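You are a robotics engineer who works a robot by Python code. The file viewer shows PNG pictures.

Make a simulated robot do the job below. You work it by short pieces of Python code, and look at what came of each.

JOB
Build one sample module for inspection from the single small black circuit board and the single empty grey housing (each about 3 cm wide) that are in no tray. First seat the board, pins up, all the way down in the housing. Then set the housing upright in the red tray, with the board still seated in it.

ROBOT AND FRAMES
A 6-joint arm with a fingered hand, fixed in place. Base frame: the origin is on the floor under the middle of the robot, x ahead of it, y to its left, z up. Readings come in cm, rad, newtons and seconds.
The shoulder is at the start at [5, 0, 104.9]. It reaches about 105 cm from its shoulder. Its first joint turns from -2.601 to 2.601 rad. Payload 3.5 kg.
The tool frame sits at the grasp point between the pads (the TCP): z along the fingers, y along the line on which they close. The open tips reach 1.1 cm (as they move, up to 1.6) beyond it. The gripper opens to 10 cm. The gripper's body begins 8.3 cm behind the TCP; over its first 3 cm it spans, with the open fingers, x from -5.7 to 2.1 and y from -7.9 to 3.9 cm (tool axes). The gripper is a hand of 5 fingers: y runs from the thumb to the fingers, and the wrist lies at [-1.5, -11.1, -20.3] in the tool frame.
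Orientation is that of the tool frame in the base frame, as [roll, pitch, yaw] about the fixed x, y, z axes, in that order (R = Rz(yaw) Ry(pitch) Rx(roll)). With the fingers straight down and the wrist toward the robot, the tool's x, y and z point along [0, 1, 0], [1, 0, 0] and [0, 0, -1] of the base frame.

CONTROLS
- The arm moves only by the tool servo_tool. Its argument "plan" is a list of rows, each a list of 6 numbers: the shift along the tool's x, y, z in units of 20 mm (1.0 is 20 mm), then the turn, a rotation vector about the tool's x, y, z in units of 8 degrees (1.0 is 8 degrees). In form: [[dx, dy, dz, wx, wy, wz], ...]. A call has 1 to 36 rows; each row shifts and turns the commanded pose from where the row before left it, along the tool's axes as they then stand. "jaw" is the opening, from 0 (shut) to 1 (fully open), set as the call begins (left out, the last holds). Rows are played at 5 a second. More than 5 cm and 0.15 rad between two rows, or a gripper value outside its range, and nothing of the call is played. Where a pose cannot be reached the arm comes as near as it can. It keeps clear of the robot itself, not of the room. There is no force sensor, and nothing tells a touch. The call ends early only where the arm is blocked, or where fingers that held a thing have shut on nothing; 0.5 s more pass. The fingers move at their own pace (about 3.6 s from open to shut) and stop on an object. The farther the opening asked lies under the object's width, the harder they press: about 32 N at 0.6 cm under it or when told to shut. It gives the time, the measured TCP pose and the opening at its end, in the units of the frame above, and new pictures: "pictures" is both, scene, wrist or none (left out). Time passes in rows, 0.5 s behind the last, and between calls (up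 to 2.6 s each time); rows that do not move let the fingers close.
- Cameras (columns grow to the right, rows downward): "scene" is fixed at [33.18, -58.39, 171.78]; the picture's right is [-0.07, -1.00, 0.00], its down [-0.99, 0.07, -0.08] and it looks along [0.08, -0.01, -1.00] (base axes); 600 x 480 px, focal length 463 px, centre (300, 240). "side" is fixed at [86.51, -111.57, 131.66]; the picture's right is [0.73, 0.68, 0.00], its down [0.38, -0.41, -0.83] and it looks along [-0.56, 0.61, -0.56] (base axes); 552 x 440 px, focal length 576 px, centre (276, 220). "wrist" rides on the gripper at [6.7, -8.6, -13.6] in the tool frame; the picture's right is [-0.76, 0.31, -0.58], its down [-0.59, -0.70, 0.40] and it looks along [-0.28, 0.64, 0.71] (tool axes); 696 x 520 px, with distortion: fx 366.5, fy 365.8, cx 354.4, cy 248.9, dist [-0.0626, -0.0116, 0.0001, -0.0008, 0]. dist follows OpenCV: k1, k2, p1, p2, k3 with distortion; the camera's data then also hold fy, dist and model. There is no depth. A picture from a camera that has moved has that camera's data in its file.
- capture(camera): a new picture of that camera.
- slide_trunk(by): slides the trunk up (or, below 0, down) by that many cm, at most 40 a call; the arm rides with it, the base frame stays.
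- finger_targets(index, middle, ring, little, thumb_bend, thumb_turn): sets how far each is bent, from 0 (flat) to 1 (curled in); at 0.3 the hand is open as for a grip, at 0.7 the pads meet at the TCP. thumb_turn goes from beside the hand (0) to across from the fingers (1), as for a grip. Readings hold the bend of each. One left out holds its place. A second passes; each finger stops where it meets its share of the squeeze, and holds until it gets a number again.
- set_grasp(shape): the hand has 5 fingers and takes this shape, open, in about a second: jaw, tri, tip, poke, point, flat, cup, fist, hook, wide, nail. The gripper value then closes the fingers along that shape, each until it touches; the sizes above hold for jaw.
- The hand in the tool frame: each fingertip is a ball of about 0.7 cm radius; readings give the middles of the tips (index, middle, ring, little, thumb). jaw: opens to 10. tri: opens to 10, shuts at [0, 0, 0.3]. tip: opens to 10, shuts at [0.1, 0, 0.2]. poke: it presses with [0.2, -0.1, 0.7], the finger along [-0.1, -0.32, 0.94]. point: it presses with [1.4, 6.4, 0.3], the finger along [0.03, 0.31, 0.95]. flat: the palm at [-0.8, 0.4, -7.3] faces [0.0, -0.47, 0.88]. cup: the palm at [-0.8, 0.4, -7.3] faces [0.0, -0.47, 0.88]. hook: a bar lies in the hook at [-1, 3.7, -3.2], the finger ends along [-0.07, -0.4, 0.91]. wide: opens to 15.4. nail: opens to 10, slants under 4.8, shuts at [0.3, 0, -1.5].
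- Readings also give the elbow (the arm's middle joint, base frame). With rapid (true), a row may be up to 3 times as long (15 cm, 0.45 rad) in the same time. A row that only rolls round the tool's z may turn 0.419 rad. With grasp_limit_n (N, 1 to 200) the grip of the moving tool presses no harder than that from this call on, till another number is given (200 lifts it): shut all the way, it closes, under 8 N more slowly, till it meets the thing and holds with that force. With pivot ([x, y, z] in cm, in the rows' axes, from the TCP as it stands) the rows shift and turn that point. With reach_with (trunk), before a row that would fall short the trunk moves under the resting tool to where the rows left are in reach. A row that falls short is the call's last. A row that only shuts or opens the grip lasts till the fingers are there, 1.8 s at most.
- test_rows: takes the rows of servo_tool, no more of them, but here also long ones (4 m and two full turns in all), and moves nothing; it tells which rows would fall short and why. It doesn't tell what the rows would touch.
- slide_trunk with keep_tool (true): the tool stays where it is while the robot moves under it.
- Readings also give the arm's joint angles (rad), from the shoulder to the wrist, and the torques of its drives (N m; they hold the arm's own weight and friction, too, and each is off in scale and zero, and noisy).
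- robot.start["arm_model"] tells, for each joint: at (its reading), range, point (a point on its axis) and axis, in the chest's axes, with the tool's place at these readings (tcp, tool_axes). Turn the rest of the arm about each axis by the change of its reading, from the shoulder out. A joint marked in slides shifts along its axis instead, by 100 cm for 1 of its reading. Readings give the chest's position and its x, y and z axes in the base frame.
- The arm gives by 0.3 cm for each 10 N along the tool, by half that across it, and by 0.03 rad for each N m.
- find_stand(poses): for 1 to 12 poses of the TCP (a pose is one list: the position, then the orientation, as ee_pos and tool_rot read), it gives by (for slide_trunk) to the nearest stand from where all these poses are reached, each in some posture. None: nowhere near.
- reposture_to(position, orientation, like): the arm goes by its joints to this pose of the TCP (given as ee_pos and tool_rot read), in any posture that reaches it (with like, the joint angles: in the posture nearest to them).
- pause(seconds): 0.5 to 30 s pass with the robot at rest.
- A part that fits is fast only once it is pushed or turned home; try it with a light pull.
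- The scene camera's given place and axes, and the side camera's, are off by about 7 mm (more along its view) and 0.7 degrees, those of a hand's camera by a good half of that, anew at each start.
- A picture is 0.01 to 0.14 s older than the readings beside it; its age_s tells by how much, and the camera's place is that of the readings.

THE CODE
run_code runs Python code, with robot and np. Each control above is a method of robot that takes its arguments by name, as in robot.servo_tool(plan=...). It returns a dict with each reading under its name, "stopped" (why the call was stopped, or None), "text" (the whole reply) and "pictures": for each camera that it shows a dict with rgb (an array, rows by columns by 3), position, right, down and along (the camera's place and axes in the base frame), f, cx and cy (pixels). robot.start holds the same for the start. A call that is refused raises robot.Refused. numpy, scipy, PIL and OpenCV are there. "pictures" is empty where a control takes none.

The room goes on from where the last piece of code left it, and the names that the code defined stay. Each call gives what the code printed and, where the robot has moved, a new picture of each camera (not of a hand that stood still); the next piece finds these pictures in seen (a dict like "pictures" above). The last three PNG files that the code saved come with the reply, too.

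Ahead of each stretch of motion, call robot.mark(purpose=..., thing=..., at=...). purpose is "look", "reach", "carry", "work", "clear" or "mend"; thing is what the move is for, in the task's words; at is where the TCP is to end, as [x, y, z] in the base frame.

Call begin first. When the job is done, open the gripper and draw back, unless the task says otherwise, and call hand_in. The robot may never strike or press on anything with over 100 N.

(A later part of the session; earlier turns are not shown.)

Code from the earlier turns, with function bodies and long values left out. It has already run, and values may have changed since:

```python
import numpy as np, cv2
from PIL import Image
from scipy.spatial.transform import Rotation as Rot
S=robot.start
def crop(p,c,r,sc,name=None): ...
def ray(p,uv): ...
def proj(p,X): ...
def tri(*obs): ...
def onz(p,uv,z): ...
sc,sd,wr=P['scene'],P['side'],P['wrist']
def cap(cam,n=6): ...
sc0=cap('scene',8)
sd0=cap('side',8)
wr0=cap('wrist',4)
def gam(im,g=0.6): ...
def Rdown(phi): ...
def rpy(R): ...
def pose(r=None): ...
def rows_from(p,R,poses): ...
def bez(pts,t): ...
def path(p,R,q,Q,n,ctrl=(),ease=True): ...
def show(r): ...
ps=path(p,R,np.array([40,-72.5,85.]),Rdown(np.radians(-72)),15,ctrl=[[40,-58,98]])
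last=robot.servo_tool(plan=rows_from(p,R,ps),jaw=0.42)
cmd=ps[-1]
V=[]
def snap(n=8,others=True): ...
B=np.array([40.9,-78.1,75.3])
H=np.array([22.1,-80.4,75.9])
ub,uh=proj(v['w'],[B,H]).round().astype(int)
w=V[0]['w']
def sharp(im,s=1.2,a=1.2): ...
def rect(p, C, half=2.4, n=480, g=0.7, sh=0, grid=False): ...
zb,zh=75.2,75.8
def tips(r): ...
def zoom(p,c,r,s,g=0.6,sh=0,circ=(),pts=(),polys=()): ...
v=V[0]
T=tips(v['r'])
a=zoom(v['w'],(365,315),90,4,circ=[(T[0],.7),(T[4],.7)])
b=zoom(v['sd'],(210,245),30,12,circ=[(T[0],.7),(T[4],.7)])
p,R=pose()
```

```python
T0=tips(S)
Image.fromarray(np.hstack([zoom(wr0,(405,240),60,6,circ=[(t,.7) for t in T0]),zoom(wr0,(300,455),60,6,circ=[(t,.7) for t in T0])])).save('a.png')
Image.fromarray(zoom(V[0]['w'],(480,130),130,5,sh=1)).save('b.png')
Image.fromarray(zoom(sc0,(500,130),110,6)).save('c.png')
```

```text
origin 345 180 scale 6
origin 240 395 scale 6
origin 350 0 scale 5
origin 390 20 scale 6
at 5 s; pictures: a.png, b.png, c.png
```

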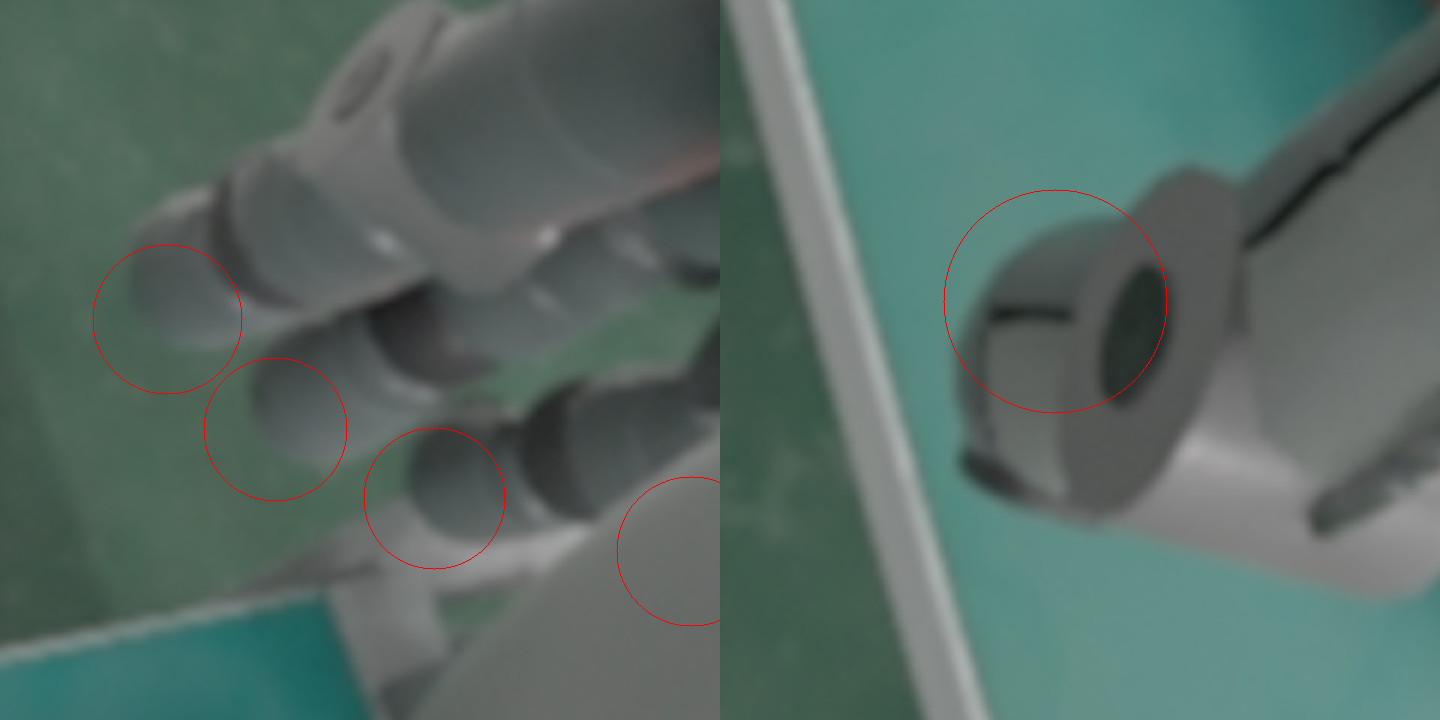

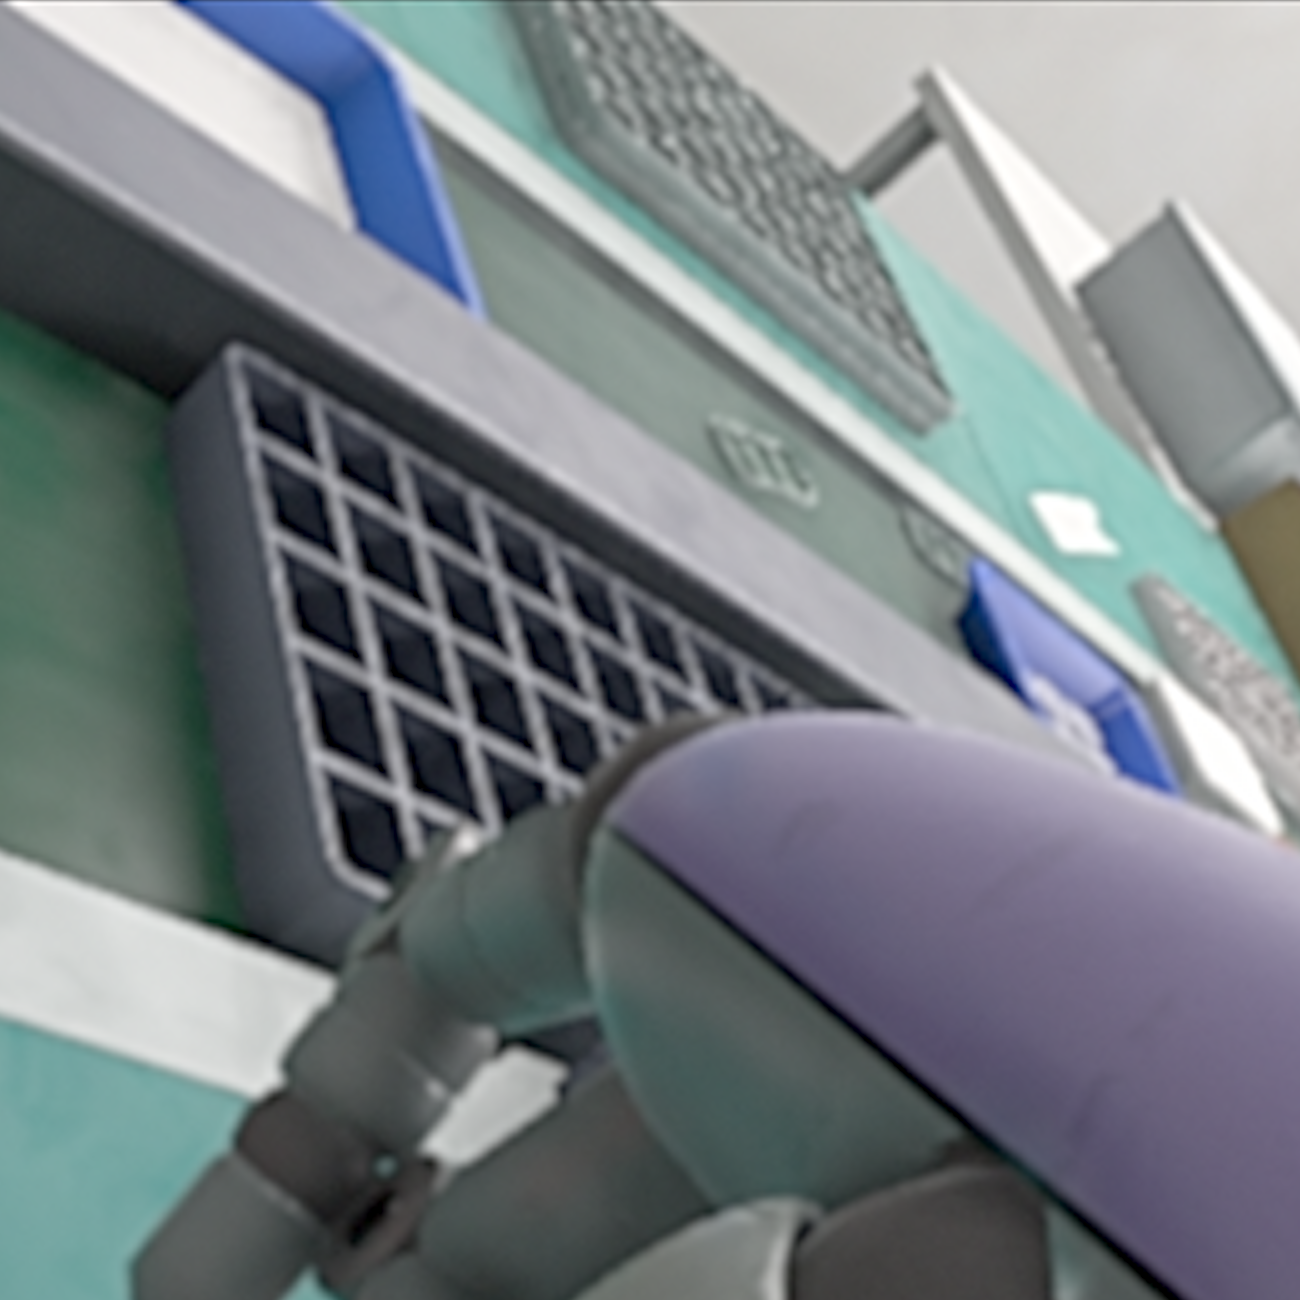

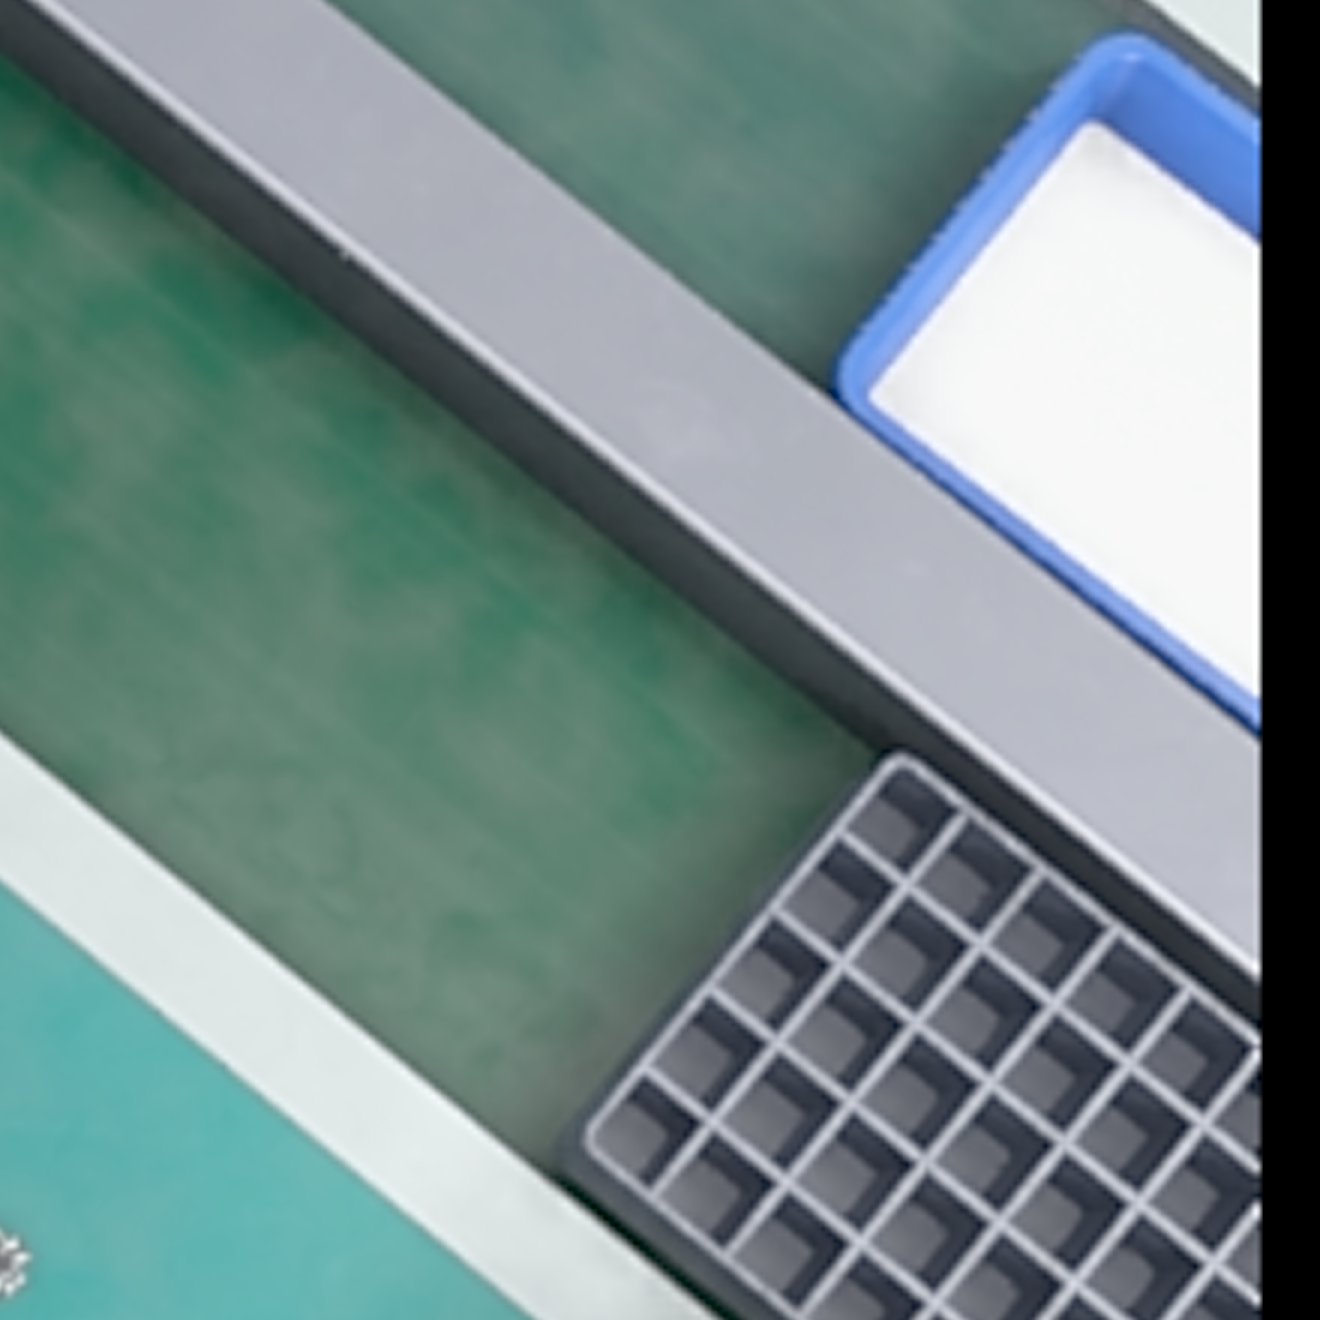

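```python
from scipy.optimize import least_squares
from scipy.ndimage import map_coordinates, gaussian_filter1d
def camR(p): return np.stack([p['right'],p['down'],p['along']],1)
def camtool(w,r):
    p,R=pose(r);return R.T@(w['position']-p),R.T@camR(w)
print(camtool(wr0,S),camtool(V[0]['w'],V[0]['r']))
ct0=(camtool(wr0,S)[0]+camtool(V[0]['w'],V[0]['r'])[0])/2
CR0=Rot.from_matrix([camtool(wr0,S)[1],camtool(V[0]['w'],V[0]['r'])[1]]).mean().as_matrix()
def edgepts(p,a,b,n=8,w=4,ch=lambda im:im[...,0],sign=0):
    im=ch(p['f32']);a=np.array(a,float);b=np.array(b,float);d=(b-a)/np.linalg.norm(b-a);nr=np.array([-d[1],d[0]])
    out=[]
    for t in np.linspace(0,1,n):
        c=a+(b-a)*t;s=np.arange(-w,w+.01,.1)
        pr=np.mean([map_coordinates(im,[(c[1]+k*d[1]+s*nr[1])-.5,(c[0]+k*d[0]+s*nr[0])-.5],order=1,mode='nearest') for k in range(-3,4)],0)
        g=gaussian_filter1d(pr,6,order=1,mode='nearest');g=np.abs(g) if sign==0 else g*sign
        out.append(c+s[np.argmax(g)]*nr)
    return np.array(out)
teal=lambda im:im[...,2]-im[...,0]
w=V[0]['w']
LO=[] # (line, cam, pts)
LO.append(('rail','sc',edgepts(sc0,(355,136),(490,249))))
LO.append(('rail','sd',edgepts(sd0,(20,409.5),(350,400))))
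LO.append(('rail',1,edgepts(w,(10,98),(390,215))))
LO.append(('near','sc',edgepts(sc0,(160,153),(530,469),sign=1)))
LO.append(('near','sd',edgepts(sd0,(20,261),(500,250),ch=teal)))
LO.append(('near',1,edgepts(w,(570,512),(632,476),n=3,sign=1)))
LO.append(('near',0,edgepts(wr0,(234,325),(283,510),n=5,sign=1)))
LO.append(('end',0,edgepts(wr0,(240,313),(390,281),n=5,sign=-1)))
LO.append(('end','sc',edgepts(sc0,(155,135),(228,51),n=5,ch=teal)))
LO.append(('end','sd',edgepts(sd0,(517,256),(547,298),n=4,ch=teal)))
cams={'sc':sc0,'sd':sd0,0:wr0,1:w}
for l,c,pt in LO:
    X=np.array([onz(cams[c],u,75)[:2] for u in pt]);m=X.mean(0);vv=np.linalg.svd(X-m)[2];nn=vv[1]*np.sign(vv[1]@m)
    print(l,c,np.degrees(np.arctan2(nn[1],nn[0])).round(2),m,(m@[.7,-.714]).round(2),(X-m)@nn)
def unrect(p,C,xy,half=2.4,n=480):
    x,y=xy;x%=n;y%=n
    return proj(p,[C[0]-(y-n/2)*2*half/n,C[1]-(x-n/2)*2*half/n,C[2]])[0]
Cb={'sc':onz(sc0,(389.3,230.5),zb),'sd':onz(sd0,(192.5,339),zb),1:onz(w,(311,305),zb)}
Ch={'sc':onz(sc0,(409.3,321),zh),'sd':onz(sd0,(99.3,281),zh),1:onz(w,(478.5,459.5),zh)}
PO=[('g11',1,(416.4,96)),('g11','sc',(540.8,167.8)),('g41',1,(431.4,161.2)),('g41','sc',(508.3,206.7)),('g14',1,(465.6,130.2)),('g14','sc',(578.3,196.7)),('g32',1,(444.4,148.4)),('g32','sc',(531.7,203.3))]
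for nm,C,d in (('gold2',Cb,{'sc':(203,152),'sd':(679,172),1:(1170,155)}),('blob',Cb,{'sc':(230,315),'sd':(707,325),1:(1203,333)}),('eyeL',Ch,{'sc':(208,691),'sd':(741,628),1:(1146,658)}),('eyeR',Ch,{'sc':(263,714),1:(1198,681)})):
    for c,xy in d.items(): PO.append((nm,c,unrect(cams[c],C[c],xy)))
TO=[(0,0,0,(378.3,226.7),1),(0,1,0,(398.2,246.3),1),(0,2,0,(424.5,259),1),(1,0,1,(390,257.5),1),(1,4,1,(352.5,367),2.5),(1,0,'sd',(205.4,263.5),.7)] # pose, finger, cam, uv, sigma
RD=[S,V[0]['r']]
def withpose(p,pos,Rm):
    q=dict(p);q['position']=pos;q['right'],q['down'],q['along']=Rm.T;return q
def BA(extra=None,ps=0.1,rs=0.002,verbose=True):
    names=sorted({n for n,_,_ in PO});lines=['rail','near','end'];N=len(RD)
    X0=[tri(*[(cams[c],uv) for n,c,uv in PO if n==nm])[0] for nm in names]
    x0=np.r_[np.zeros(18+6*N),np.ravel(X0),-.8,95,66,25,75,75]
    def unpack(x):
        C={};PS=[]
        for i,k in enumerate(('sc','sd')):
            C[k]=withpose(cams[k],cams[k]['position']+x[6*i:6*i+3],Rot.from_rotvec(x[6*i+3:6*i+6]).as_matrix()@camR(cams[k]))
        ct=ct0+x[12:15];CR=Rot.from_rotvec(x[15:18]).as_matrix()@CR0
        for i in range(N):
            p,R=pose(RD[i]);e=x[18+6*i:24+6*i];p=p+e[:3];R=Rot.from_rotvec(e[3:]).as_matrix()@R;PS.append((p,R))
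            C[i]=withpose(cams[i],p+R@ct,R@CR)
        return C,PS,dict(zip(names,x[18+6*N:-6].reshape(-1,3))),x[-6:],ct,CR
    def res(x):
        C,PS,X,L,ct,CR=unpack(x)
        r=[x[0:3]/.6,x[3:6]/.009,x[6:9]/.6,x[9:12]/.009,x[12:15]/.3,x[15:18]/.005]
        e=x[18:18+6*N].reshape(N,6);r+=[e[:,:3].ravel()/ps,e[:,3:].ravel()/rs]
        for n,c,uv in PO: r.append((proj(C[c],X[n])[0]-uv)/.5)
        for i,f,c,uv,s in TO: r.append((proj(C[c],PS[i][0]+PS[i][1]@np.array(RD[i]['fingertips'][f]))[0]-uv)/s)
        for l,c,pt in LO:
            a=L[0]+(np.pi/2 if l=='end' else 0);nn=np.array([np.cos(a),np.sin(a),0]);d=np.array([-nn[1],nn[0],0])
            O=nn*L[1+lines.index(l)]+[0,0,L[5] if (l=='rail' and c=='sd') else L[4]];pl=np.cross(d,O-C[c]['position']);pl/=np.linalg.norm(pl)
            r.append(np.array([ray(C[c],u)[1]@pl for u in pt])*C[c]['f']/1.0)
        r.append([(L[5]-L[4])/.2])
        if extra: r.append(extra(C,PS,X,L))
        return np.concatenate(r)
    o=least_squares(res,x0,loss='soft_l1',f_scale=2,x_scale='jac')
    sg=np.sqrt(np.diag(np.linalg.pinv(o.jac.T@o.jac)))
    C,PS,X,L,ct,CR=unpack(o.x)
    if verbose:
        print('cost',o.cost,len(o.fun),'max',np.abs(o.fun).max());print(o.x[:18+6*N].reshape(-1,6));print('sg wrist',sg[12:18]);print(L,sg[-6:])
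        for k in X:print(k,X[k])
    return C,PS,X,L,ct,CR
C,PS,X,L,ct,CR=BA()
```

```text
(array([  6.637,  -8.607, -13.638]), array([[-0.756, -0.59 , -0.284],
       [ 0.308, -0.703,  0.641],
       [-0.578,  0.397,  0.713]])) (array([  6.641,  -8.644, -13.661]), array([[-0.757, -0.589, -0.285],
       [ 0.306, -0.704,  0.641],
       [-0.578,  0.398,  0.713]]))
rail sc -44.2 [ 48.744 -85.318] 95.04 [-0.004  0.004  0.012 -0.001 -0.015 -0.007  0.001  0.009]
rail sd -45.07 [ 48.007 -85.814] 94.88 [ 0.018 -0.035  0.028 -0.026  0.023 -0.017  0.017 -0.007]
rail 1 -44.12 [ 53.983 -80.366] 95.17 [ 0.006 -0.003 -0.004 -0.01   0.007  0.003  0.004 -0.004]
near sc -44.29 [ 25.682 -66.863] 65.72 [-0.009 -0.003  0.002  0.008  0.013 -0.002  0.003 -0.012]
near sd -45.2 [ 34.192 -58.422] 65.65 [-0.051  0.012 -0.005  0.139 -0.065 -0.002 -0.046  0.018]
near 1 -44.8 [ -2.227 -93.464] 65.17 [-0.001  0.002 -0.001]
near 0 -44.61 [ 55.043 -37.411] 65.24 [ 0.002 -0.002 -0.     0.001  0.   ]
end 0 45.24 [ 73.073 -38.327] 78.52 [ 0.004 -0.001 -0.    -0.009  0.006]
end sc 45.7 [ 73.965 -37.867] 78.81 [-0.    -0.002 -0.004  0.015 -0.009]
end sd 45.4 [ 68.595 -34.334] 72.53 [-0.014  0.017  0.01  -0.013]
cost 26.30878404063298 143 max 5.172689137576526
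[[-0.183 -0.301 -0.092 -0.001  0.003 -0.012]
 [ 0.517  0.03  -0.106  0.004  0.003  0.003]
 [-0.289  0.247  0.841 -0.001  0.009  0.   ]
 [ 0.01   0.01   0.003  0.    -0.     0.   ]
 [-0.019 -0.003  0.002  0.    -0.001  0.   ]]
sg wrist [0.078 0.111 0.107 0.004 0.003 0.003]
[-0.783 94.531 65.165 24.467 74.987 74.955] [0.003 0.168 0.129 0.287 0.168 0.181]
blob [ 39.805 -78.028  75.237]
eyeL [ 21.822 -80.134  75.391]
eyeR [ 21.602 -80.631  75.426]
g11 [  51.088 -110.432   76.926]
g14 [  43.642 -117.643   76.466]
g32 [  43.463 -107.735   76.744]
g41 [  43.234 -102.807   76.803]
gold2 [ 41.48  -77.738  75.254]
at 5 s; pictures: none, as the robot has not moved
```

```python
def rrect(a,b,r,n=6):
    o=[]
    for k,(sx,sy) in enumerate(((1,1),(-1,1),(-1,-1),(1,-1))):
        for t in np.linspace(k*np.pi/2,(k+1)*np.pi/2,n): o.append([sx*(a-r)+r*np.cos(t),sy*(b-r)+r*np.sin(t)])
    return np.array(o)
def place(P2,c,th,z):
    t=np.radians(th);M=np.array([[np.cos(t),-np.sin(t)],[np.sin(t),np.cos(t)]])
    Q=np.atleast_2d(P2)@M.T+np.array(c)[:2];return np.c_[Q,np.full(len(Q),z)]
B=np.array([40.7,-78.15,75.2]);H=np.array([21.55,-80.4,75.9])
a=np.hstack([rect(C[k],B,half=2,grid=1,sh=s) for k,s in (('sc',0),('sd',0),(1,1.5))])
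b=np.hstack([rect(C[k],H,half=2,grid=1,sh=s) for k,s in (('sc',0),('sd',0),(1,1.5))])
Image.fromarray(np.vstack([a,b])).save('c.png')
```

```text
at 5 s; pictures: c.png
```

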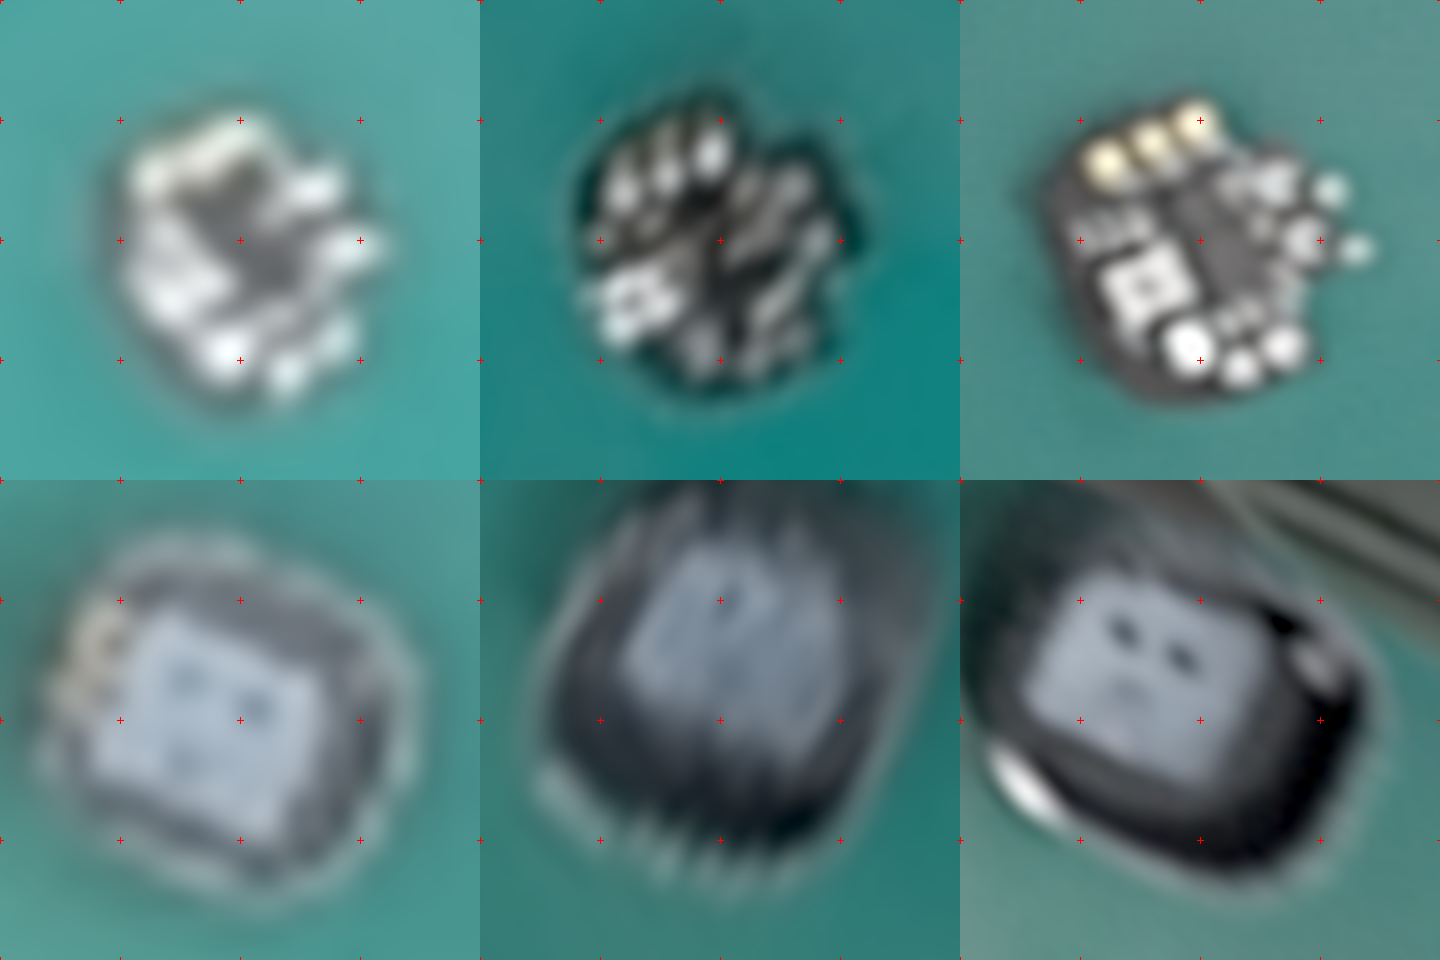

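```python
LOG=[]
def go(q,Q,n,ctrl=(),frm=None,ease=True,pad=0,**kw):
    global last,cmd
    p,R=frm or pose()
    ps=path(p,R,np.array(q,float),Q,n,ctrl,ease)
    last=robot.servo_tool(plan=rows_from(p,R,ps)+[[0]*6]*pad,**kw)
    cmd=ps[-1];LOG.append((cmd,last));show(last);print('meas-cmd',pose()[0]-cmd[0],Rot.from_matrix(pose()[1]@cmd[1].T).as_rotvec())
    return last
Q=Rdown(np.radians(-65))
B=np.array([40.65,-78.1,75.2])
q=np.r_[B[:2],76.0]-Q@np.array([0.2,0,0])
go(q,Q,7,ctrl=[[q[0],q[1],80]],jaw=0.34)
v=snap()
def wcam(v):
    p,R=pose(v['r']);return withpose(v['w'],p+R@ct,R@CR)
def fcam(v,k): return withpose(v[k],C[k]['position'],camR(C[k]))
T=tips(last);w=wcam(v);s_=fcam(v,'sd')
Image.fromarray(np.hstack([zoom(w,proj(w,B)[0]+[15,0],72,5,sh=1,circ=[(T[0],.7),(T[4],.7)],pts=[B]),zoom(s_,proj(s_,B)[0]+[0,-8],30,12,circ=[(T[0],.7),(T[4],.7)],pts=[B])])).save('b.png')
Image.fromarray(rect(w,B,half=2,n=800,grid=1,sh=1.5)).save('c.png')
```

```text
t : 7.0
stopped : None
ee_pos : [40.28, -77.94, 75.69]
tool_rot : [-3.134, 0.003, 0.435]
finger_gap : 3.47
shape : nail
bend : [0.68, 0.91, 0.94, 0.96, 0.46, 1.0]
fingertips : [[0.23, 2.34, -1.4], [-0.86, -1.17, -3.41], [-2.4, -1.72, -4.1], [-3.34, -1.6, -4.96], [0.21, -2.55, -1.56]]
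joint angles : [1.166, 1.456, 0.0, 0.269, 0.021, -0.815, -0.04]
joint torques : [0.23, 18.59, -0.25, -2.74, 0.1, 0.93, -0.01]
chest position : [-0.02, -0.16, 104.96]
meas-cmd [-0.189  0.245 -0.31 ] [ 0.006  0.006 -0.001]
origin 291 238 scale 5
origin 163 301 scale 12
at 7 s; pictures: scene, wrist, side, b.png, c.png
```

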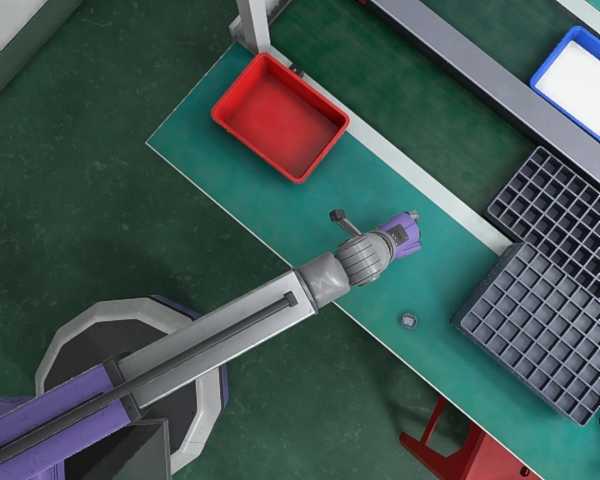

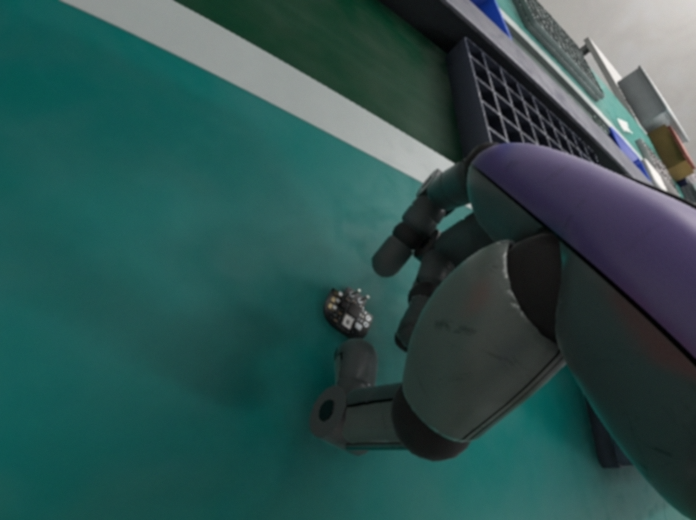

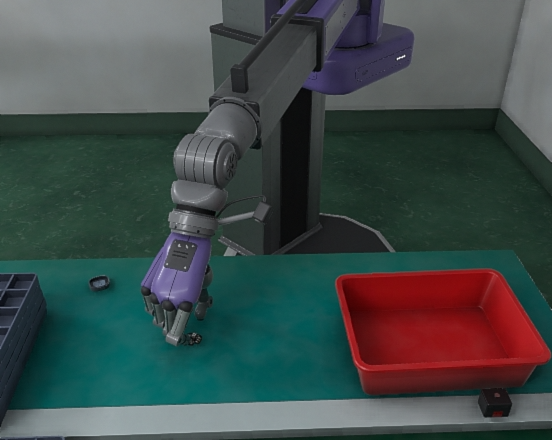

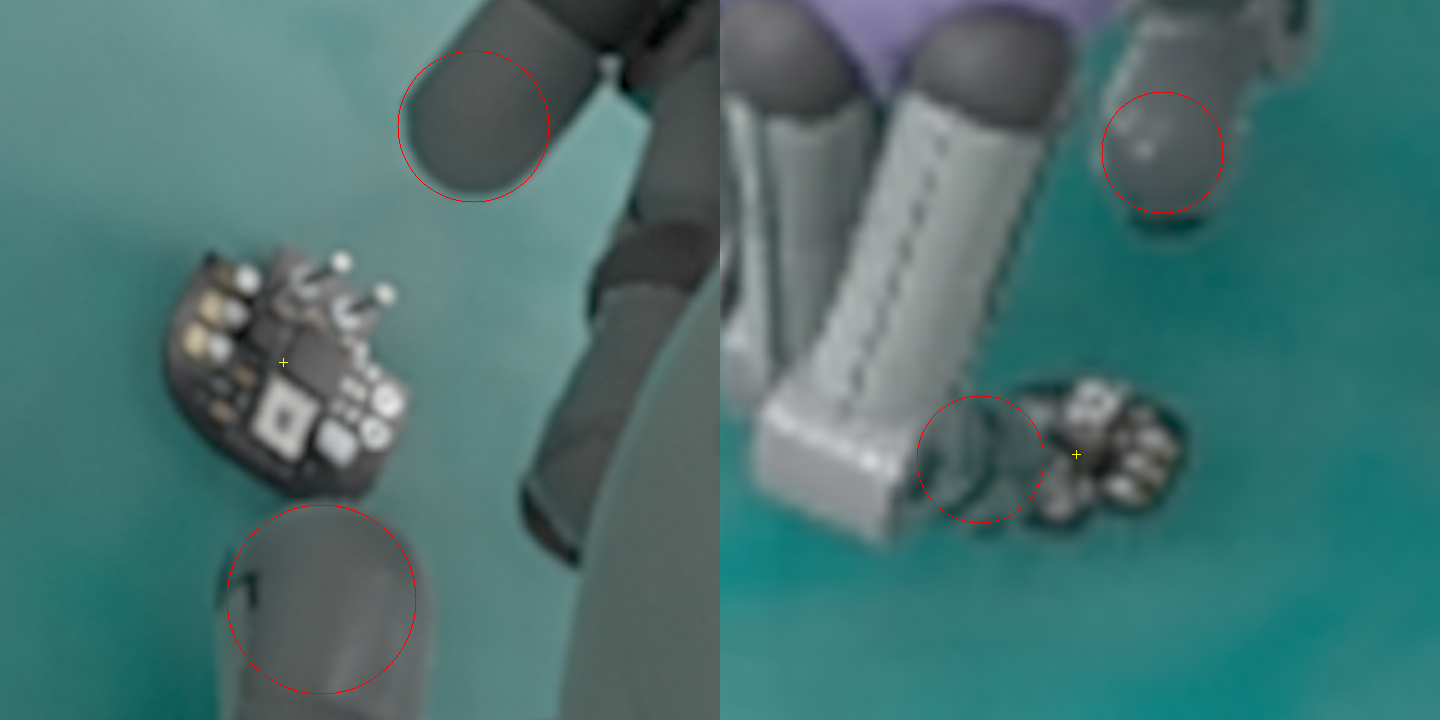

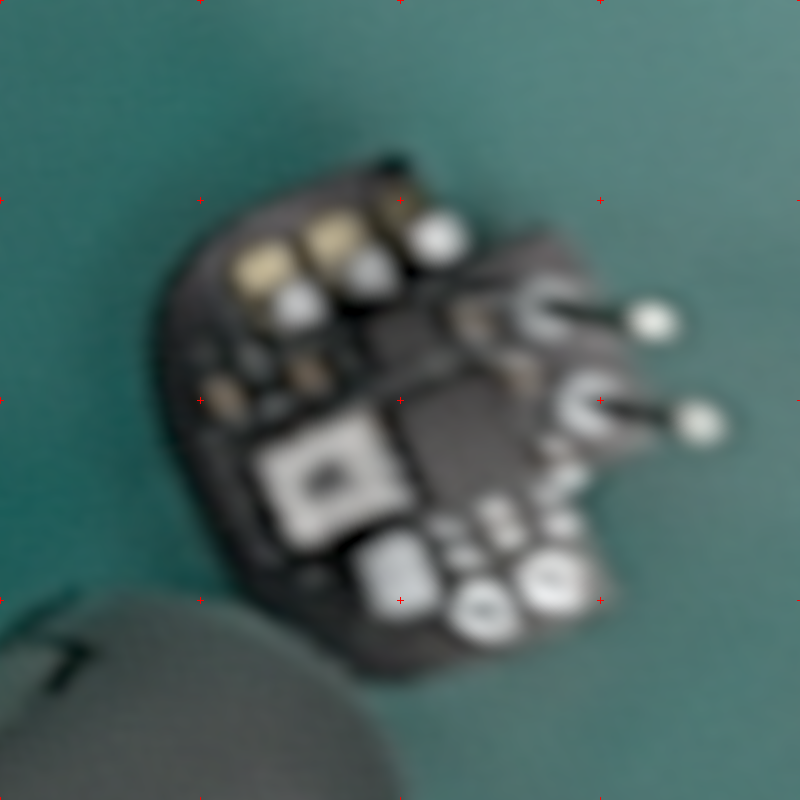

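```python
v=V[1];w=wcam(v)
cams[2]=v['w'];RD.append(v['r'])
PO+= [('blob',2,unrect(w,B,(398,575),2,800)),('gold2',2,unrect(w,B,(340,238),2,800))]
for nm,a1,a2,a3,a4 in (('sq',(1148,287),(330,480),(637,300),None),('pin1',(1330,191),(652,320),None,(325,188)),('pin2',(1356,250),(700,423),None,(357,246)),('r1',(1241,366),(483,611),None,(288,371)),('r2',(1283,345),(551,581),None,(335,341))):
    PO+=[(nm,1,unrect(C[1],[40.7,-78.15,75.2],a1,2,480)),(nm,2,unrect(w,B,a2,2,800))]
    if a3: PO.append((nm,'sd',unrect(C['sd'],[40.7,-78.15,75.2],a3,2,480)))
    if a4 and nm[0]=='r': PO.append((nm,'sc',unrect(C['sc'],[40.7,-78.15,75.2],a4,2,480)))
TO+=[(2,0,2,(291+477/5,238+123/5),1),(2,4,2,(291+324/5,238+603/5),2)]
LO.append(('rail',2,edgepts(v['w'],(75,6),(410,176))))
Image.fromarray(zoom(w,(500,90),60,8,sh=1,pts=[X[k] for k in ('g11','g41','g14','g32')])).save('b.png')
print(proj(w,[X[k] for k in ('g11','g41','g14','g32')]))
C,PS,X,L,ct,CR=BA(ps=0.05)
```

```text
origin 440 30 scale 8
[[488.032  69.636]
 [508.16  143.236]
 [539.422 120.269]
 [520.606 132.969]]
cost 28.85918112741205 191 max 5.369824777094777
[[-0.186 -0.322 -0.129 -0.     0.003 -0.012]
 [ 0.478  0.039 -0.127  0.004  0.003  0.003]
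 [-0.288  0.272  0.873 -0.001  0.01   0.001]
 [ 0.002  0.003  0.001  0.    -0.     0.   ]
 [-0.028 -0.004  0.009  0.    -0.001  0.   ]
 [ 0.024  0.003 -0.008  0.    -0.    -0.   ]]
sg wrist [0.065 0.087 0.088 0.003 0.003 0.003]
[-0.783 94.513 65.155 24.455 74.992 74.958] [0.003 0.137 0.099 0.232 0.112 0.146]
blob [ 39.812 -78.028  75.255]
eyeL [ 21.816 -80.125  75.389]
eyeR [ 21.595 -80.622  75.421]
g11 [  51.031 -110.402   76.93 ]
g14 [  43.586 -117.602   76.472]
g32 [  43.42  -107.703   76.749]
g41 [  43.195 -102.78    76.809]
gold2 [ 41.487 -77.733  75.271]
pin1 [ 41.16  -78.748  75.881]
pin2 [ 40.693 -78.872  75.997]
r1 [ 39.615 -78.554  75.125]
r2 [ 39.774 -78.904  75.12 ]
sq [ 40.323 -77.58   75.408]
at 7 s; pictures: b.png
```

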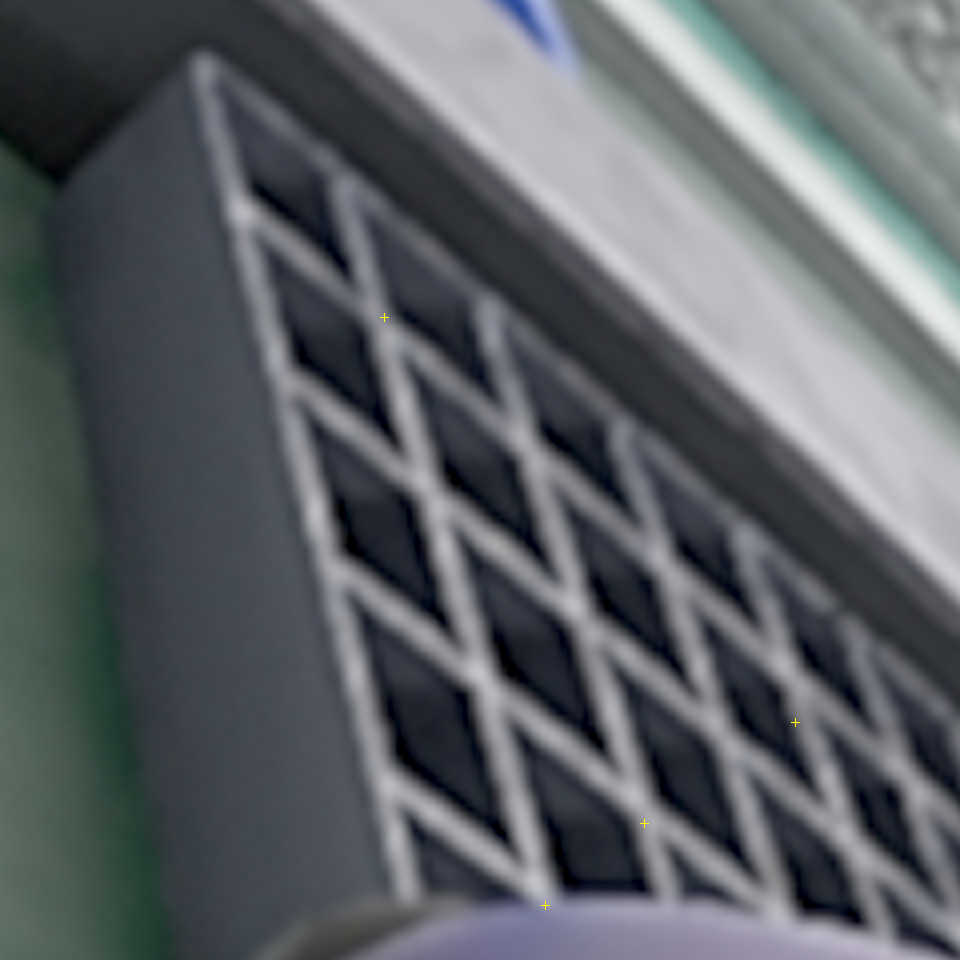

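```python
p1,R1=pose(V[0]['r']);pc,Rc=np.array([40,-72.5,85.]),Rdown(np.radians(-72))
cmd=(pc+Rc@R1.T@(cmd[0]-p1),Rc@R1.T@cmd[1]);print(cmd[0],rpy(cmd[1]))
B=np.array([40.55,-78.16,75.15])
Q=Rdown(np.radians(-65))
q=np.r_[B[:2],74.25]-Q@np.array([0.25,-0.05,0])
go(q,Q,4,ctrl=[[q[0],q[1],75.2]],frm=cmd)
v=snap()
T=tips(last);w=wcam(v);s_=fcam(v,'sd');print(T[[0,4]])
def both(v,Xc,name='b.png',pts=(),polys=(),rw=72,sw=5):
    T=tips(v['r']);w=wcam(v);s_=fcam(v,'sd');ci=[(T[0],.66),(T[4],.78)]
    Image.fromarray(np.hstack([zoom(w,proj(w,Xc)[0]+[5,0],rw,sw,sh=1,circ=ci,pts=pts,polys=polys),zoom(s_,proj(s_,Xc)[0]+[0,-5],30,12,circ=ci,pts=pts,polys=polys)])).save(name)
both(v,B,pts=[B])
r=robot.capture(camera='wrist');print(r['text'])
```

```text
[ 40.233 -77.913  75.661] [-3.1380255494959566, -0.00042770197084962547, 0.4334908155280157]
t : 8.0
stopped : None
ee_pos : [40.4, -78.28, 74.51]
tool_rot : [-3.136, 0.004, 0.435]
finger_gap : 3.45
shape : nail
bend : [0.68, 0.91, 0.94, 0.96, 0.46, 1.0]
fingertips : [[0.23, 2.34, -1.4], [-0.86, -1.17, -3.41], [-2.4, -1.72, -4.1], [-3.34, -1.6, -4.96], [0.21, -2.55, -1.56]]
joint angles : [1.168, 1.438, 0.0, 0.274, 0.021, -0.798, -0.042]
joint torques : [-0.26, 16.22, 0.01, -2.81, 0.15, 0.52, 0.03]
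chest position : [-0.02, -0.15, 104.97]
meas-cmd [0.055 0.031 0.26 ] [ 0.003  0.006 -0.001]
[[ 41.603 -80.31   75.896]
 [ 39.525 -75.884  76.083]]
origin 295 239 scale 5
origin 162 304 scale 12
taken
at 8 s; pictures: scene, wrist, side, b.png
```

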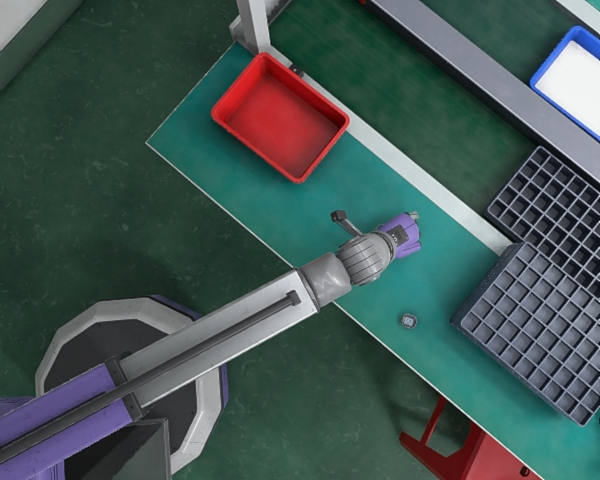

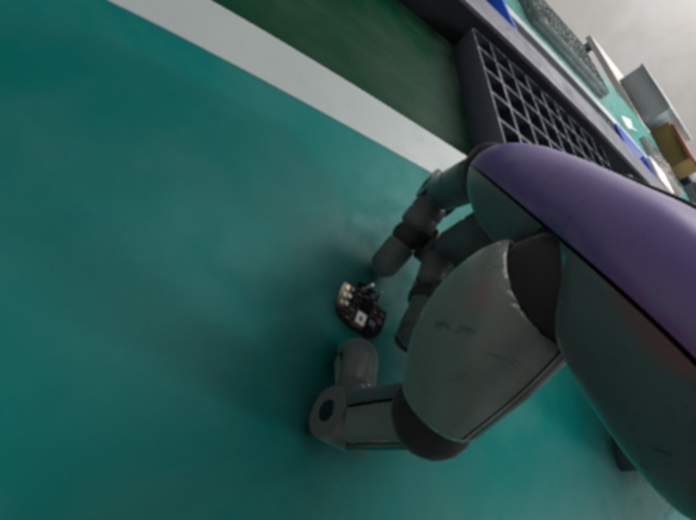

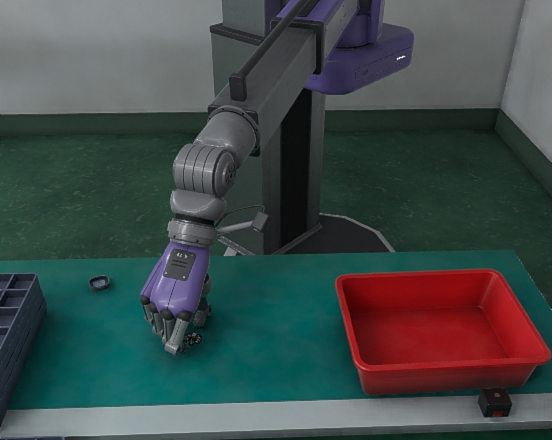

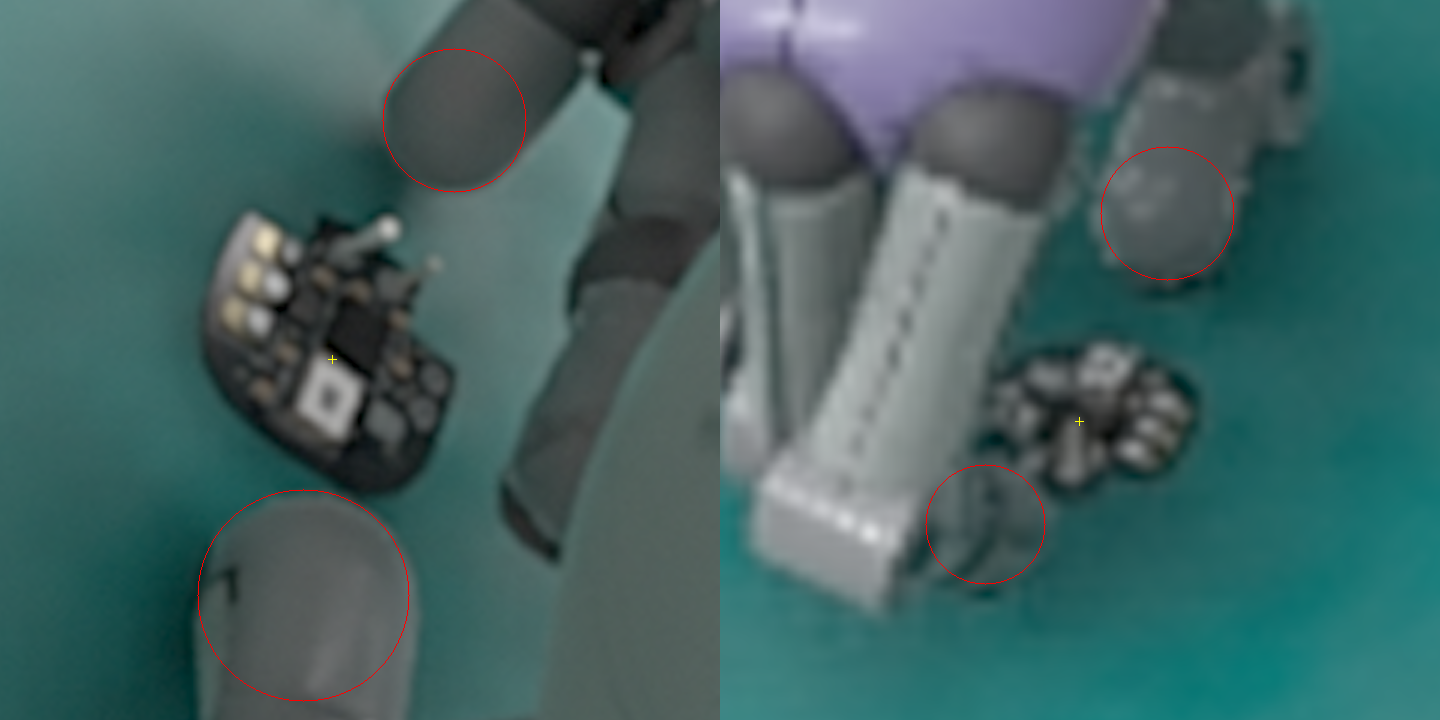

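```python
last=robot.servo_tool(plan=[[0]*6],jaw=0,grasp_limit_n=5);show(last)
v=snap();print(tips(last)[[0,4]])
both(v,B,pts=[B])
Image.fromarray(np.hstack([rect(wcam(V[-2]),B,half=2,n=720,grid=1,sh=1.5,g=.55),rect(wcam(V[-1]),B,half=2,n=720,grid=1,sh=1.5,g=.55)])).save('c.png')
```

```text
t : 9.8
stopped : None
ee_pos : [40.39, -78.24, 74.53]
tool_rot : [-3.133, 0.003, 0.433]
finger_gap : 1.45
shape : nail
bend : [0.74, 0.95, 0.97, 1.0, 0.47, 1.0]
fingertips : [[0.39, 1.39, -1.36], [-0.78, -1.33, -3.97], [-2.3, -1.73, -4.58], [-3.21, -1.68, -5.53], [0.27, -1.63, -1.62]]
joint angles : [1.168, 1.438, 0.0, 0.274, 0.021, -0.798, -0.042]
joint torques : [0.15, 17.6, -0.23, -2.04, 0.05, 0.69, 0.06]
chest position : [-0.04, -0.12, 104.97]
[[ 41.336 -79.347  75.877]
 [ 39.961 -76.658  76.163]]
origin 295 238 scale 5
origin 162 304 scale 12
at 10 s; pictures: scene, wrist, side, b.png, c.png
```

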